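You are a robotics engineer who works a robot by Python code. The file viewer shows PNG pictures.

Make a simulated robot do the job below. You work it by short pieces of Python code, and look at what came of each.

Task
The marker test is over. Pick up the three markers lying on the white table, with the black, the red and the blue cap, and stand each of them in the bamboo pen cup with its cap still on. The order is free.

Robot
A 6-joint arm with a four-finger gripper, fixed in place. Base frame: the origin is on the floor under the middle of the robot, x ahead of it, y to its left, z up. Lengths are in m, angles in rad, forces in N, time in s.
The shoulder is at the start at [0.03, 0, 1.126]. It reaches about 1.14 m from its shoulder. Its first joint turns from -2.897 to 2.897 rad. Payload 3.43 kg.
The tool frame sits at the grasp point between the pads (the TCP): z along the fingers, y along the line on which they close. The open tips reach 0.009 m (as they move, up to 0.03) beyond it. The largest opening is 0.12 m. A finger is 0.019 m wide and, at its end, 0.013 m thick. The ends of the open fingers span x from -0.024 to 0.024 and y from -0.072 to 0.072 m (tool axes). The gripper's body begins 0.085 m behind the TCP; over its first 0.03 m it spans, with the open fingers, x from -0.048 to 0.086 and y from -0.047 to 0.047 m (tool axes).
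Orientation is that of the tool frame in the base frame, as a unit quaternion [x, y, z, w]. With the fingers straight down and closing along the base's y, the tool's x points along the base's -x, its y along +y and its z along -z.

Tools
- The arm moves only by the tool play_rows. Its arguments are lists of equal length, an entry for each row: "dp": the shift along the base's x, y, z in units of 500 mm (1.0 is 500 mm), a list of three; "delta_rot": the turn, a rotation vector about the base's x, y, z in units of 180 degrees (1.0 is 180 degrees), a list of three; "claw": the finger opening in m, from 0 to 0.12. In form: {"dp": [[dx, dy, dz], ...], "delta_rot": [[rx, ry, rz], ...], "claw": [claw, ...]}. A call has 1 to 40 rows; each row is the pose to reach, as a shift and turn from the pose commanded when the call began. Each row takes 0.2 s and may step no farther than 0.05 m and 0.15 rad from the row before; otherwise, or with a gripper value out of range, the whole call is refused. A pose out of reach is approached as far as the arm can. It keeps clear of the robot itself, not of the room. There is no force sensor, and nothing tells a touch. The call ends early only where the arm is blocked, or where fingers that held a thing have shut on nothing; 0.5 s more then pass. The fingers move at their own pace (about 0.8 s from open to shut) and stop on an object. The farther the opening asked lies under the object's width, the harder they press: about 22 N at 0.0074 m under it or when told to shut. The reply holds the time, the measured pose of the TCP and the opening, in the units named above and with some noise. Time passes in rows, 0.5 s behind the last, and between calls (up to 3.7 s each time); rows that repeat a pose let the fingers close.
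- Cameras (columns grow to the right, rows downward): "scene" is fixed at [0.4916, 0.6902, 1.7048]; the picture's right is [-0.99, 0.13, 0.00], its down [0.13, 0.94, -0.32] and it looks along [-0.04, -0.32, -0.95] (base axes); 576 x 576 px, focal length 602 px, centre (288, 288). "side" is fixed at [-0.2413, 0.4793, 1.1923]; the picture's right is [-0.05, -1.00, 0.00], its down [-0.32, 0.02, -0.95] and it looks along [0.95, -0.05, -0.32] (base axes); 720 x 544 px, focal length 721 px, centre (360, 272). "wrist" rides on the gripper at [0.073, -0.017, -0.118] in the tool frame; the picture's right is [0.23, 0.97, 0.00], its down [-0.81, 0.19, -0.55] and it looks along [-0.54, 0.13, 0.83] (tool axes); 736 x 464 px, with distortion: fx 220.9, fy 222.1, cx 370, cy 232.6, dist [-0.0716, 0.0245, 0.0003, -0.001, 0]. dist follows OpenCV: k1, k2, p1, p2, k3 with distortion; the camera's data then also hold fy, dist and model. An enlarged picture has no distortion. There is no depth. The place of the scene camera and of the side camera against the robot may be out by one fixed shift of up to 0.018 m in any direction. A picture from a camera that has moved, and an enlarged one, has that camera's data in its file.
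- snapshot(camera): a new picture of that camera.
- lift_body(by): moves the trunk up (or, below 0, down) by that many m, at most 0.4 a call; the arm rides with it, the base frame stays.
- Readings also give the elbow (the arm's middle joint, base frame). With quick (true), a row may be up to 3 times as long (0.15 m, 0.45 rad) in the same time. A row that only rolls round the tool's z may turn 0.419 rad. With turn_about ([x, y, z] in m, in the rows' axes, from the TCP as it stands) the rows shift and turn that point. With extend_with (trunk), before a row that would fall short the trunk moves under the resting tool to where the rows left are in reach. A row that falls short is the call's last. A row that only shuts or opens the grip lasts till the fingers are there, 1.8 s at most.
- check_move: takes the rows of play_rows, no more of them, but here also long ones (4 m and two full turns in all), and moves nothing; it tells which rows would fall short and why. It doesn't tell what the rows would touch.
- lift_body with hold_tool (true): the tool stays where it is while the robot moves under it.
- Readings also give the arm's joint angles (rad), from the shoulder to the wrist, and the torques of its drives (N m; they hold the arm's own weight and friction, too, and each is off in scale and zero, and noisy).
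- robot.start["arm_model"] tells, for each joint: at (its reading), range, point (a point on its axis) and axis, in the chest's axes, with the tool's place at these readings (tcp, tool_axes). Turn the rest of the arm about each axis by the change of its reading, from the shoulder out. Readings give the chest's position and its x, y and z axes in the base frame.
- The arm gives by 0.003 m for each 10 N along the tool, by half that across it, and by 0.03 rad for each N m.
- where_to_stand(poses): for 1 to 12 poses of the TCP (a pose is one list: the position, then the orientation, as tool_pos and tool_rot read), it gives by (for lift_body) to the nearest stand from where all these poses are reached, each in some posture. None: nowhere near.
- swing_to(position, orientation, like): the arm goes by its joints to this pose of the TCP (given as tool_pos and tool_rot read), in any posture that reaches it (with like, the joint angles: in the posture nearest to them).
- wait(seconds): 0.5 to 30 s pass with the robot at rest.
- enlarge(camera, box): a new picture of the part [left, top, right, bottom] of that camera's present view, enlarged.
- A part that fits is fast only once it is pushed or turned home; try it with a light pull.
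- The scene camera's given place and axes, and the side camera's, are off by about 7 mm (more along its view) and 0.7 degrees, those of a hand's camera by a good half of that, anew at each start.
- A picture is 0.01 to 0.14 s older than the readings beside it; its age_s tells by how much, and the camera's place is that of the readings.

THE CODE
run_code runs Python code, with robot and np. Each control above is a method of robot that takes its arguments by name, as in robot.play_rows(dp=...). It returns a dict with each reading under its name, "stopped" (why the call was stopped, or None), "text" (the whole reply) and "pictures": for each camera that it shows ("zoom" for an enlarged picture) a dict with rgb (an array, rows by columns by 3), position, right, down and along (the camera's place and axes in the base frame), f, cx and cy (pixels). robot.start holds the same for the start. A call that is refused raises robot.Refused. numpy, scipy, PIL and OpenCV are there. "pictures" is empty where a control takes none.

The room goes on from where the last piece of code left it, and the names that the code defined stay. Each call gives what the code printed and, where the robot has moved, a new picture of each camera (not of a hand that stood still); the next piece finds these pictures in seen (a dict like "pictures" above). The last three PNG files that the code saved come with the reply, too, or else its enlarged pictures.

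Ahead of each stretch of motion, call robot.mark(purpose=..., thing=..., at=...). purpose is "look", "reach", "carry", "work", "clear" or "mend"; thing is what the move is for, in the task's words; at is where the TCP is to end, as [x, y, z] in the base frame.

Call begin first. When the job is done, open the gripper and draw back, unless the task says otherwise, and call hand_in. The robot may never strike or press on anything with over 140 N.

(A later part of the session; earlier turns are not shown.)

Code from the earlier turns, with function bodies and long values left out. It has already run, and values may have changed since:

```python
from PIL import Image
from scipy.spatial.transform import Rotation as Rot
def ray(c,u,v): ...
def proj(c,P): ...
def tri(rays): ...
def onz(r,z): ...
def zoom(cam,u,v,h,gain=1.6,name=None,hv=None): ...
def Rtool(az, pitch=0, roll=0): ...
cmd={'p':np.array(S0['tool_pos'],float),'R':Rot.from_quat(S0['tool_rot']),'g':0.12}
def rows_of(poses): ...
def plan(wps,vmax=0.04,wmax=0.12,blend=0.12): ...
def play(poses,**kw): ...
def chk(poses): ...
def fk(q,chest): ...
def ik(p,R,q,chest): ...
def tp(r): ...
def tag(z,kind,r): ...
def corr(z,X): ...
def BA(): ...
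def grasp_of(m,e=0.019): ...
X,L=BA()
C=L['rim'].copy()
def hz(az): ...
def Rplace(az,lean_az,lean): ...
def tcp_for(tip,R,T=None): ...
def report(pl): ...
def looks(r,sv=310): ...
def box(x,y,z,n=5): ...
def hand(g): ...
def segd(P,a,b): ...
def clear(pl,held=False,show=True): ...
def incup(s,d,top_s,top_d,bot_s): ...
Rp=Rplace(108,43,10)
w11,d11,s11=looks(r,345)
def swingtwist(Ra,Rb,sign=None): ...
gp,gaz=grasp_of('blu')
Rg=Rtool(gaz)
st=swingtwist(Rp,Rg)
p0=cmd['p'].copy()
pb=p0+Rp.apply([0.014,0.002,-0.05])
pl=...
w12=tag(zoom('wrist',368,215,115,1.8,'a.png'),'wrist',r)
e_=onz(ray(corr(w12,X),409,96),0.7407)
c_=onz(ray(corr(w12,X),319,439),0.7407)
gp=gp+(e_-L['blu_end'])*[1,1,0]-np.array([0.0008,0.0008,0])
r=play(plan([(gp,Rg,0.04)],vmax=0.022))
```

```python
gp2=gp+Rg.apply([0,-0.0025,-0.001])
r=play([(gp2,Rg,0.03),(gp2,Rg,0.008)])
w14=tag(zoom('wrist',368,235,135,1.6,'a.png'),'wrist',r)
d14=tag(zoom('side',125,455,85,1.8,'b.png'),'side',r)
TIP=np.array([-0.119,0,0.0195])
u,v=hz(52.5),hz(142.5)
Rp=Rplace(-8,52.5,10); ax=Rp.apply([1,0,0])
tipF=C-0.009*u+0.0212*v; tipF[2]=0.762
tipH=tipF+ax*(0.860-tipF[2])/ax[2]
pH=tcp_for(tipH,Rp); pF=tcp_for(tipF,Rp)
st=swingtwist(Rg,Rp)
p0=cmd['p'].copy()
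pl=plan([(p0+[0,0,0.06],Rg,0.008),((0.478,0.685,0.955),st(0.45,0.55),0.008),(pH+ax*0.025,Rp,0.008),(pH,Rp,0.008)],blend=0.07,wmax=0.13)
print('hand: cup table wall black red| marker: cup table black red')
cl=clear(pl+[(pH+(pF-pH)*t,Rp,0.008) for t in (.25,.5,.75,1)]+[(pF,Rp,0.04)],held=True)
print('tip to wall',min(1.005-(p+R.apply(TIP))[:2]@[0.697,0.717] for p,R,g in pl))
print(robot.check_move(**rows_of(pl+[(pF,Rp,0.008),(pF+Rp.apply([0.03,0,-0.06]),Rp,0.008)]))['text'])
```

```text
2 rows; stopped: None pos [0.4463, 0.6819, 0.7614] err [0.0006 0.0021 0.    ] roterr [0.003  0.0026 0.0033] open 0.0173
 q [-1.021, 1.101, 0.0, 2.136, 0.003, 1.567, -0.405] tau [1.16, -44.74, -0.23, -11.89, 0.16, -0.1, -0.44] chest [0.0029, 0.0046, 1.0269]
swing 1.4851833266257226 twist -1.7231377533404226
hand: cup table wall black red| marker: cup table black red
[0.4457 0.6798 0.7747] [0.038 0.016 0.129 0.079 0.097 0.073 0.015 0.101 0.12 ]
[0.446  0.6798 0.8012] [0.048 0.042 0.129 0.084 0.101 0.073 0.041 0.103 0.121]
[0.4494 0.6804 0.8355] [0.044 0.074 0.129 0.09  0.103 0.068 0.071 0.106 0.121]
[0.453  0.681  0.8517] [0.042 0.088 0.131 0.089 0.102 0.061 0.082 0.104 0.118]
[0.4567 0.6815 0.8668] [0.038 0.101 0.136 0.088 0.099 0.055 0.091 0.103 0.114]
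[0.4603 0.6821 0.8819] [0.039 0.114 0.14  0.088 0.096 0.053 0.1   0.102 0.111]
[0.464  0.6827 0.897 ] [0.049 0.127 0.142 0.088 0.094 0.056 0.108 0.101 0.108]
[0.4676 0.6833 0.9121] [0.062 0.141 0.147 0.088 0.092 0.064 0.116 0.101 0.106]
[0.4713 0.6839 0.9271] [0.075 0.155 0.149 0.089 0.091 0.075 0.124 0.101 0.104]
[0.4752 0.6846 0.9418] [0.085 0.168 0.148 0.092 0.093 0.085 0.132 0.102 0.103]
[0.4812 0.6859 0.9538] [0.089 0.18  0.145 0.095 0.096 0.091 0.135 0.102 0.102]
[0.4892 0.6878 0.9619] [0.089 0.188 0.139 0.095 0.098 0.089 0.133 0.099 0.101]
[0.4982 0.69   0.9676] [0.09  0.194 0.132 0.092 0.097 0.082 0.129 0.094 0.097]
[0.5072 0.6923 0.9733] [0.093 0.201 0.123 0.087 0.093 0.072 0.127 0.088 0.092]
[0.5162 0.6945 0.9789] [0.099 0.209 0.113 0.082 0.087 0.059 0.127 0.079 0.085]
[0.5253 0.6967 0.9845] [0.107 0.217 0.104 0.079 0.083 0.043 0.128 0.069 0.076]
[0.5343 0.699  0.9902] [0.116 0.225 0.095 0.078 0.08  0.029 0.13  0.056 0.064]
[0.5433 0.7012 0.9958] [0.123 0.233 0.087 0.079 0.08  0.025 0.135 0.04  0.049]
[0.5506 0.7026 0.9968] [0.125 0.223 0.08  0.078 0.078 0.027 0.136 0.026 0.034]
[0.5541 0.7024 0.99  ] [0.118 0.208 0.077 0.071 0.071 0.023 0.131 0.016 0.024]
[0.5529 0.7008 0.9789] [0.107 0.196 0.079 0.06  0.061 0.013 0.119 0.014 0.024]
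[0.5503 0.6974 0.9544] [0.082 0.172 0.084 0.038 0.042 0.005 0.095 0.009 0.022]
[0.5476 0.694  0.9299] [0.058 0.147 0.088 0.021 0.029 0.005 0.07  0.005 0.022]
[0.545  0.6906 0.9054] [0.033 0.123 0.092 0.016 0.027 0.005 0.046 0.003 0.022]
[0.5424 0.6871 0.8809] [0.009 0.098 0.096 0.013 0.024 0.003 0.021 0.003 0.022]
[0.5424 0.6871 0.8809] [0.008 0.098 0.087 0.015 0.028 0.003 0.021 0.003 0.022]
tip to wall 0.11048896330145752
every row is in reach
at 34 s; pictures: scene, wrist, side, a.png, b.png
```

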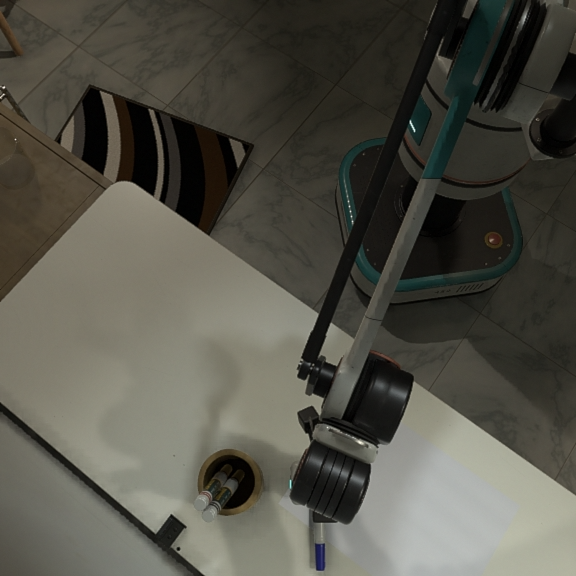

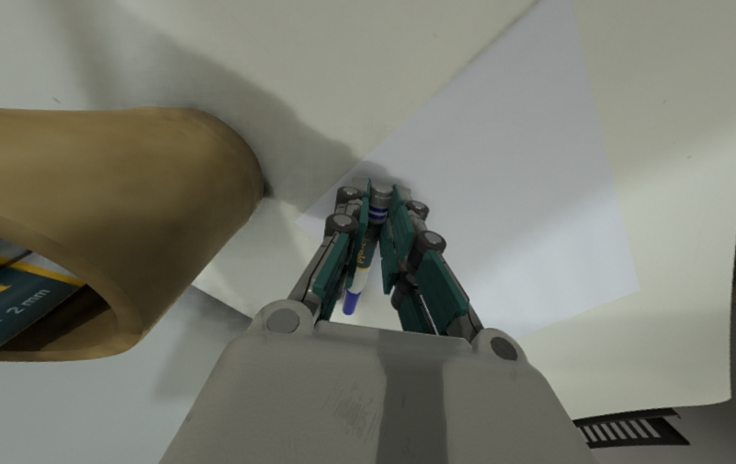

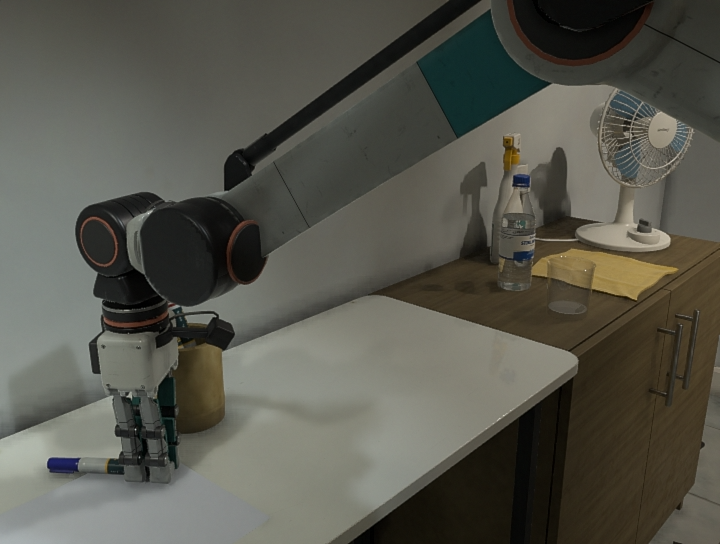

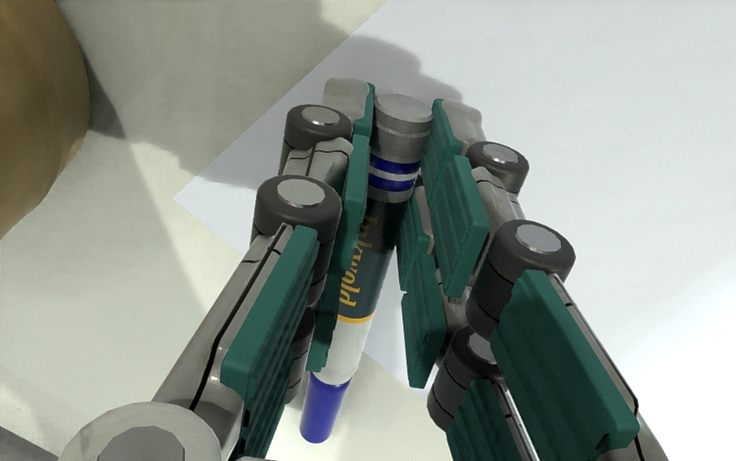

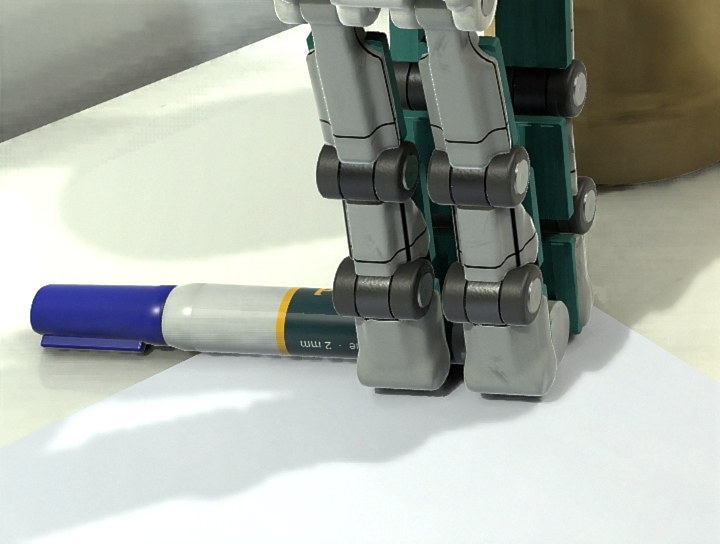

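```python
robot.mark(purpose='carry',thing='marker with the blue cap',at=pF.tolist())
r=play(pl)
w15,d15,s15=looks(r)
```

```text
21 rows; stopped: None pos [0.5542, 0.7013, 0.9802] err [0.0013 0.0005 0.0013] roterr [-0.0029  0.0043 -0.0012] open 0.0173
 q [-1.204, 1.084, 0.0, 2.166, -1.48, 1.351, -1.744] tau [0.59, -45.26, -0.44, -13.56, -2.36, 0.04, -0.41] chest [0.0025, 0.005, 1.0269]
wrist [[315.0, 382.0], [405.0, 50.0], [344.0, 385.0]]
side [[292.0, 313.0], [225.0, 2.0], [345.0, 343.0]]
scene [[359.0, 349.0], [262.0, 446.0], [320.0, 288.0]]
at 39 s; pictures: scene, wrist, side, a.png, b.png, c.png
```

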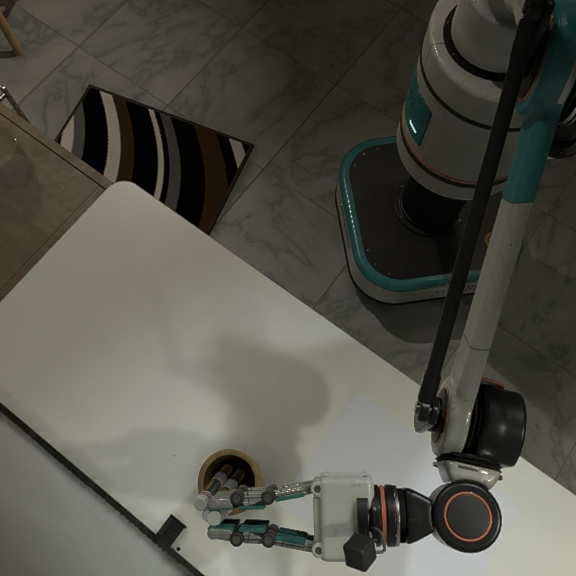

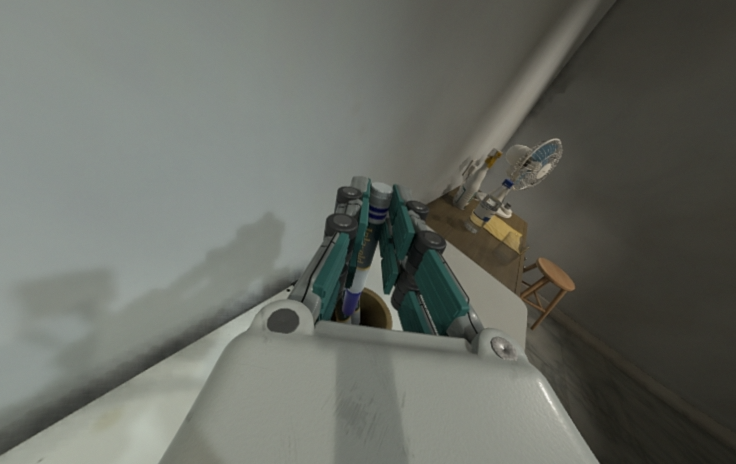

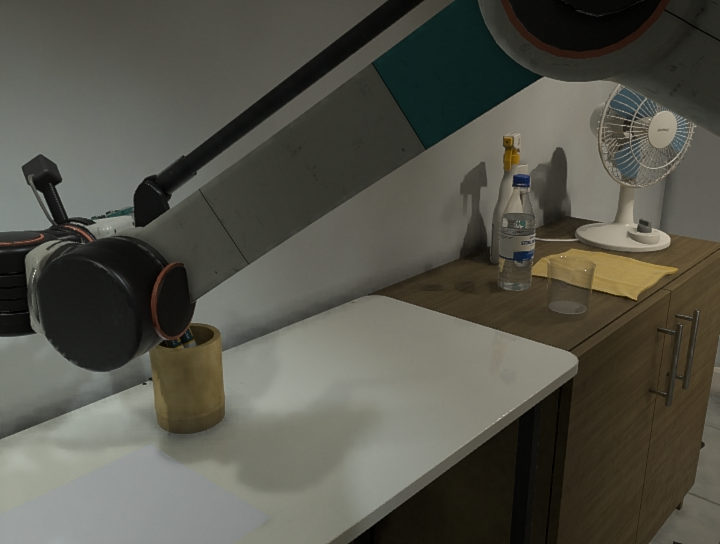

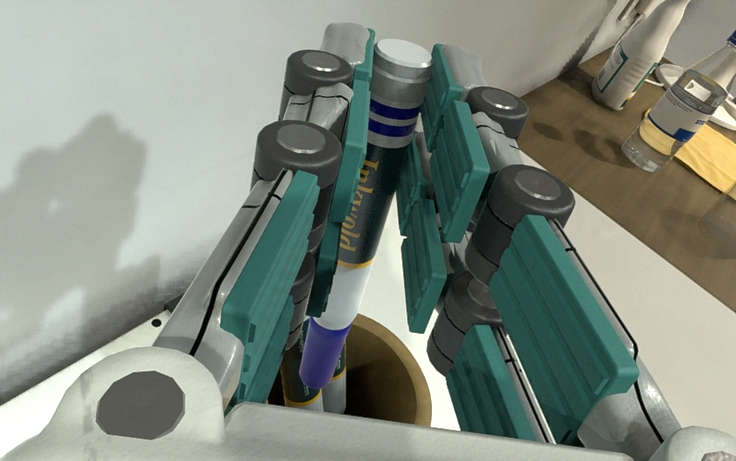

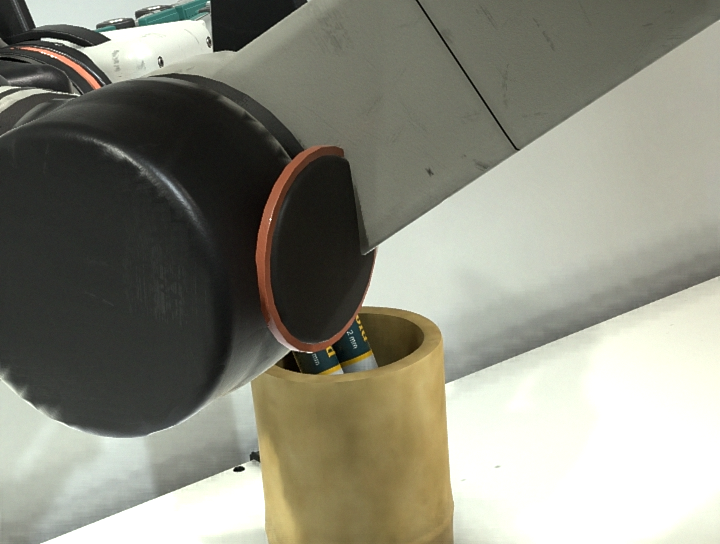

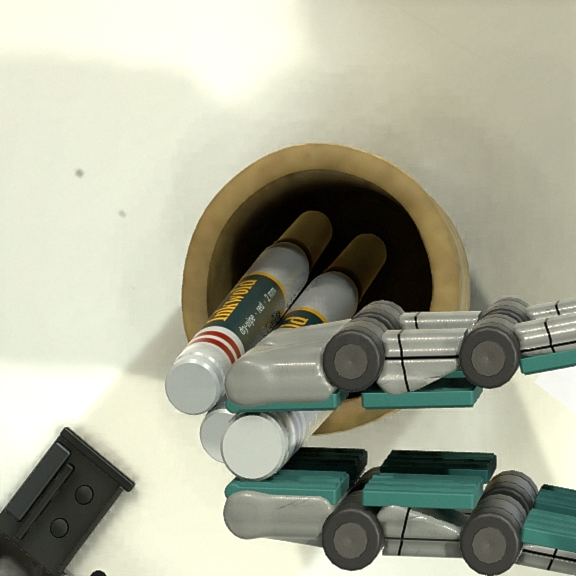

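```python
cor=np.array([-0.0033,-0.0002,-0.001])
pF2=pF+cor
r=play(plan([(pH+0.3*(pF-pH)+cor,Rp,0.008),(pF2,Rp,0.008)],vmax=0.024))
w16,d16,s16=looks(r,345)
```

```text
7 rows; stopped: None pos [0.5393, 0.686, 0.8804] err [ 0.0002 -0.0009  0.0005] roterr [-0.0029  0.0043 -0.0012] open 0.0173
 q [-1.213, 1.211, 0.0, 2.337, -1.48, 1.361, -1.742] tau [0.81, -44.79, 0.05, -12.01, -2.36, -0.14, -0.5] chest [0.0025, 0.005, 1.0269]
wrist [[312.0, 385.0], [400.0, 56.0], [393.0, 199.0]]
side [[339.0, 436.0], [275.0, 139.0], [345.0, 250.0]]
scene [[420.0, 293.0], [348.0, 367.0], [320.0, 288.0]]
at 41 s; pictures: scene, wrist, side, a.png, b.png, c.png
```

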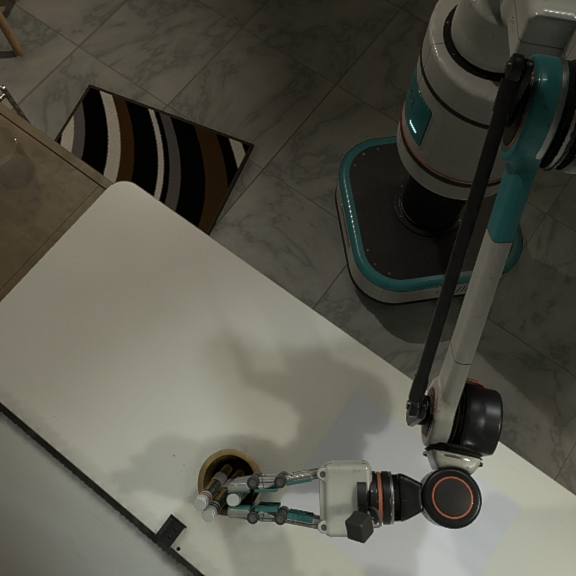

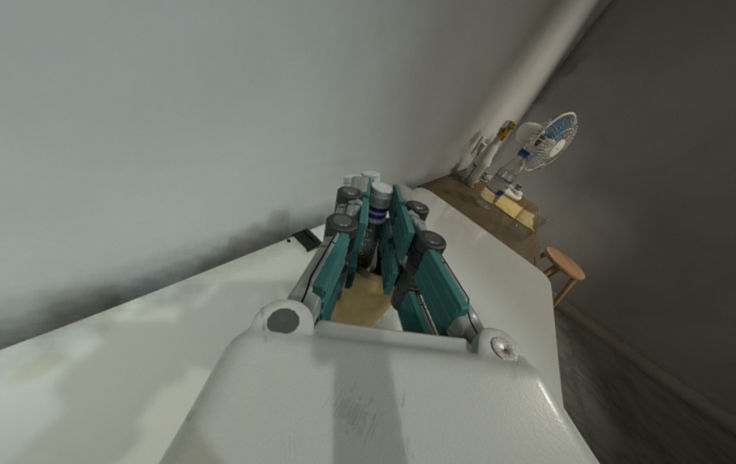

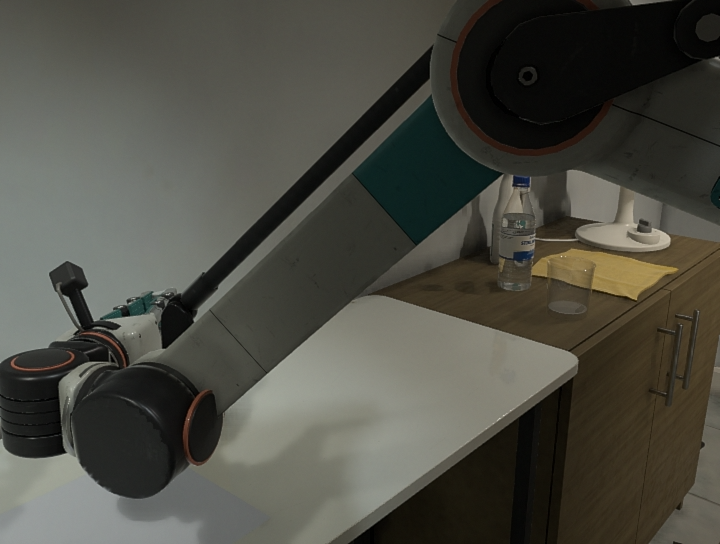

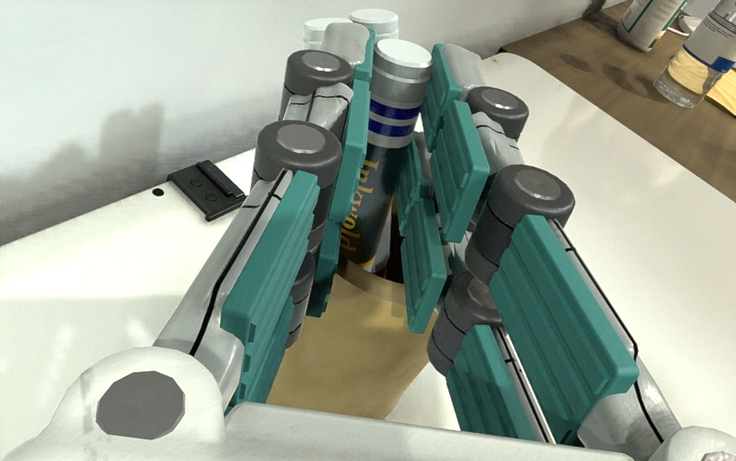

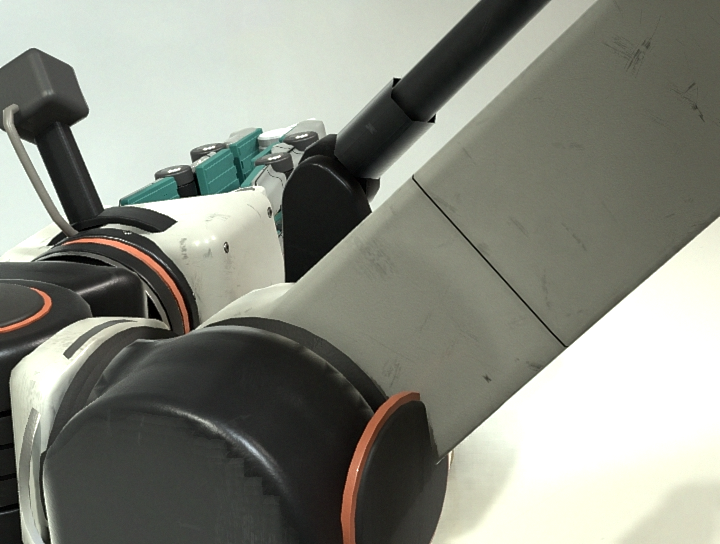

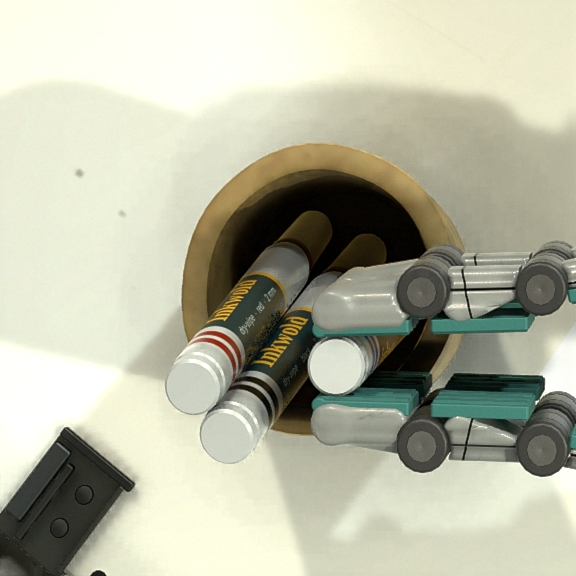

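```python
pe=np.array([0.45,0.675,1.04])
robot.mark(purpose='clear',thing='marker with the blue cap',at=pe.tolist())
p0=cmd['p'].copy(); cmd['g']=0.04
pl=plan([(p0+Rp.apply([0.016,0,-0.055]),Rp,0.04),(pe,Rp,0.08)],blend=0.15)
print(clear(pl,show=False).min(0)); t=robot.check_move(**rows_of(pl))['text']; print(t)
assert 'every row' in t
r=play([(p0,Rp,0.04)]+pl)
d17=tag(zoom('side',190,355,125,2.0,'b.png'),'side',r)
s17=tag(zoom('scene',226,488,52),'scene',r)
Image.fromarray(np.clip((s17['rgb']/150.)**0.55*255,0,255).astype('uint8')).save('c.png')
```

```text
[0.0114 0.1016 0.0956 0.0284 0.0413]
every row is in reach
9 rows; stopped: None pos [0.449, 0.6757, 1.0421] err [-0.001   0.0007  0.0021] roterr [-0.0028  0.0046  0.0016] open 0.0796
 q [-1.323, 0.874, 0.0, 2.201, -1.484, 1.47, -1.73] tau [0.07, -39.9, -0.25, -11.6, -2.48, -0.01, -0.45] chest [0.0009, 0.0047, 1.0269]
at 43 s; pictures: scene, wrist, side, b.png, c.png
```

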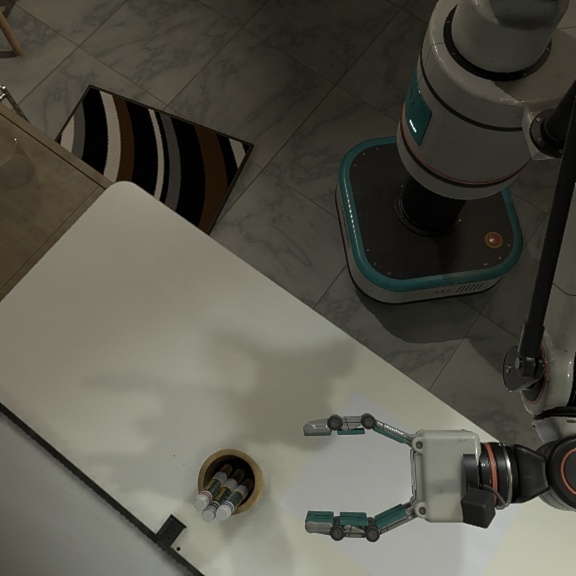

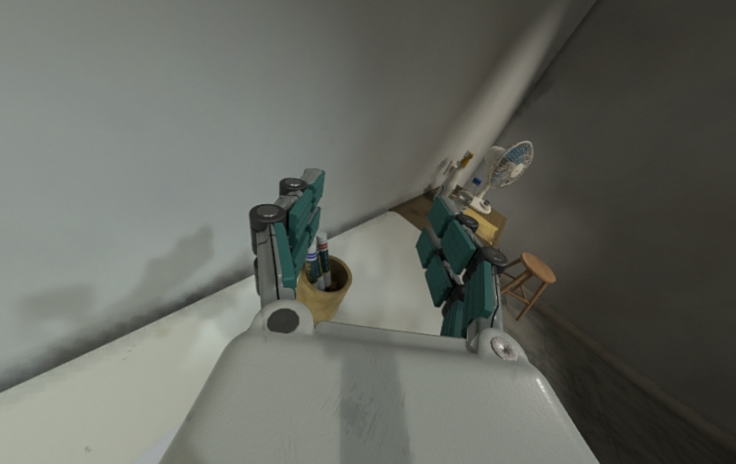

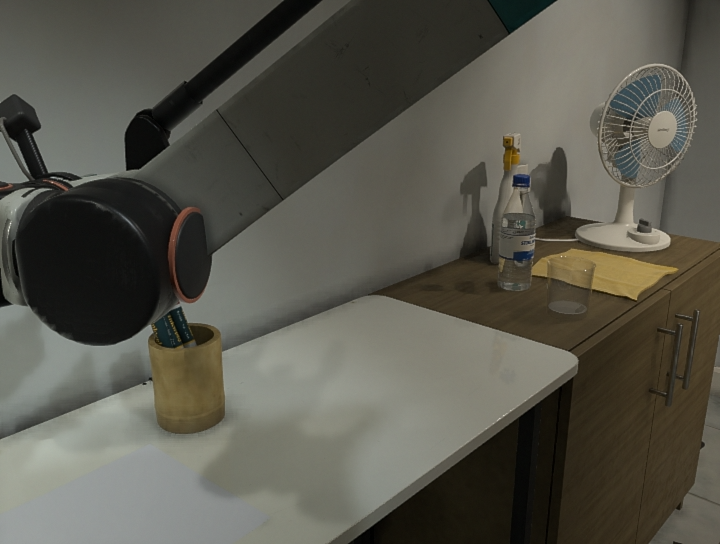

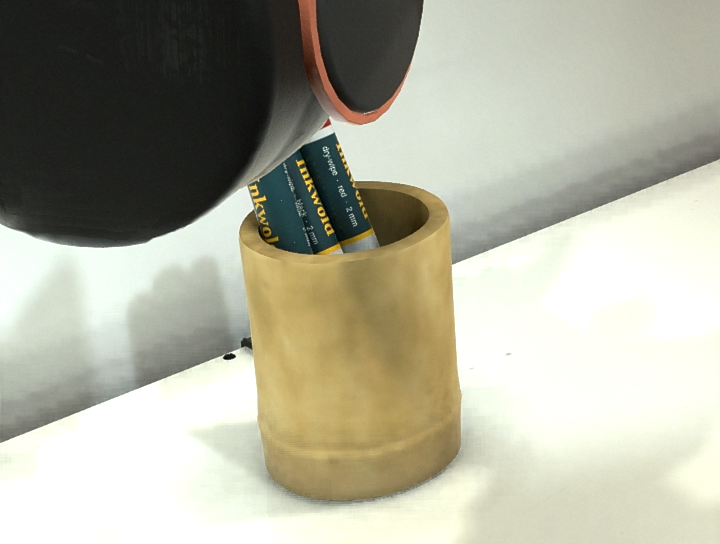

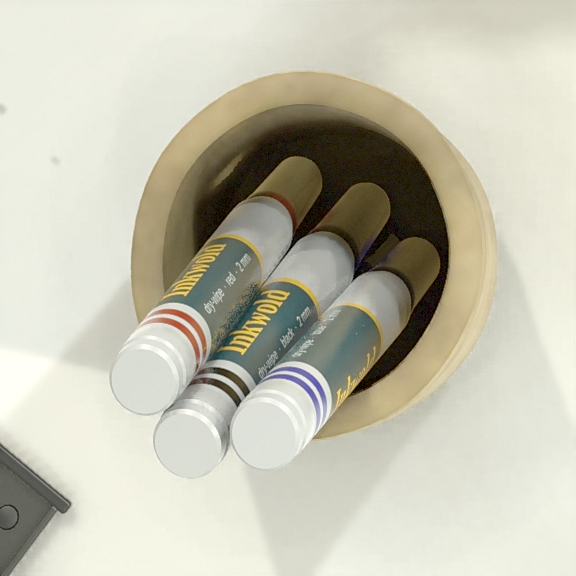

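Request:
hand_in()

```text
Handed in.
```

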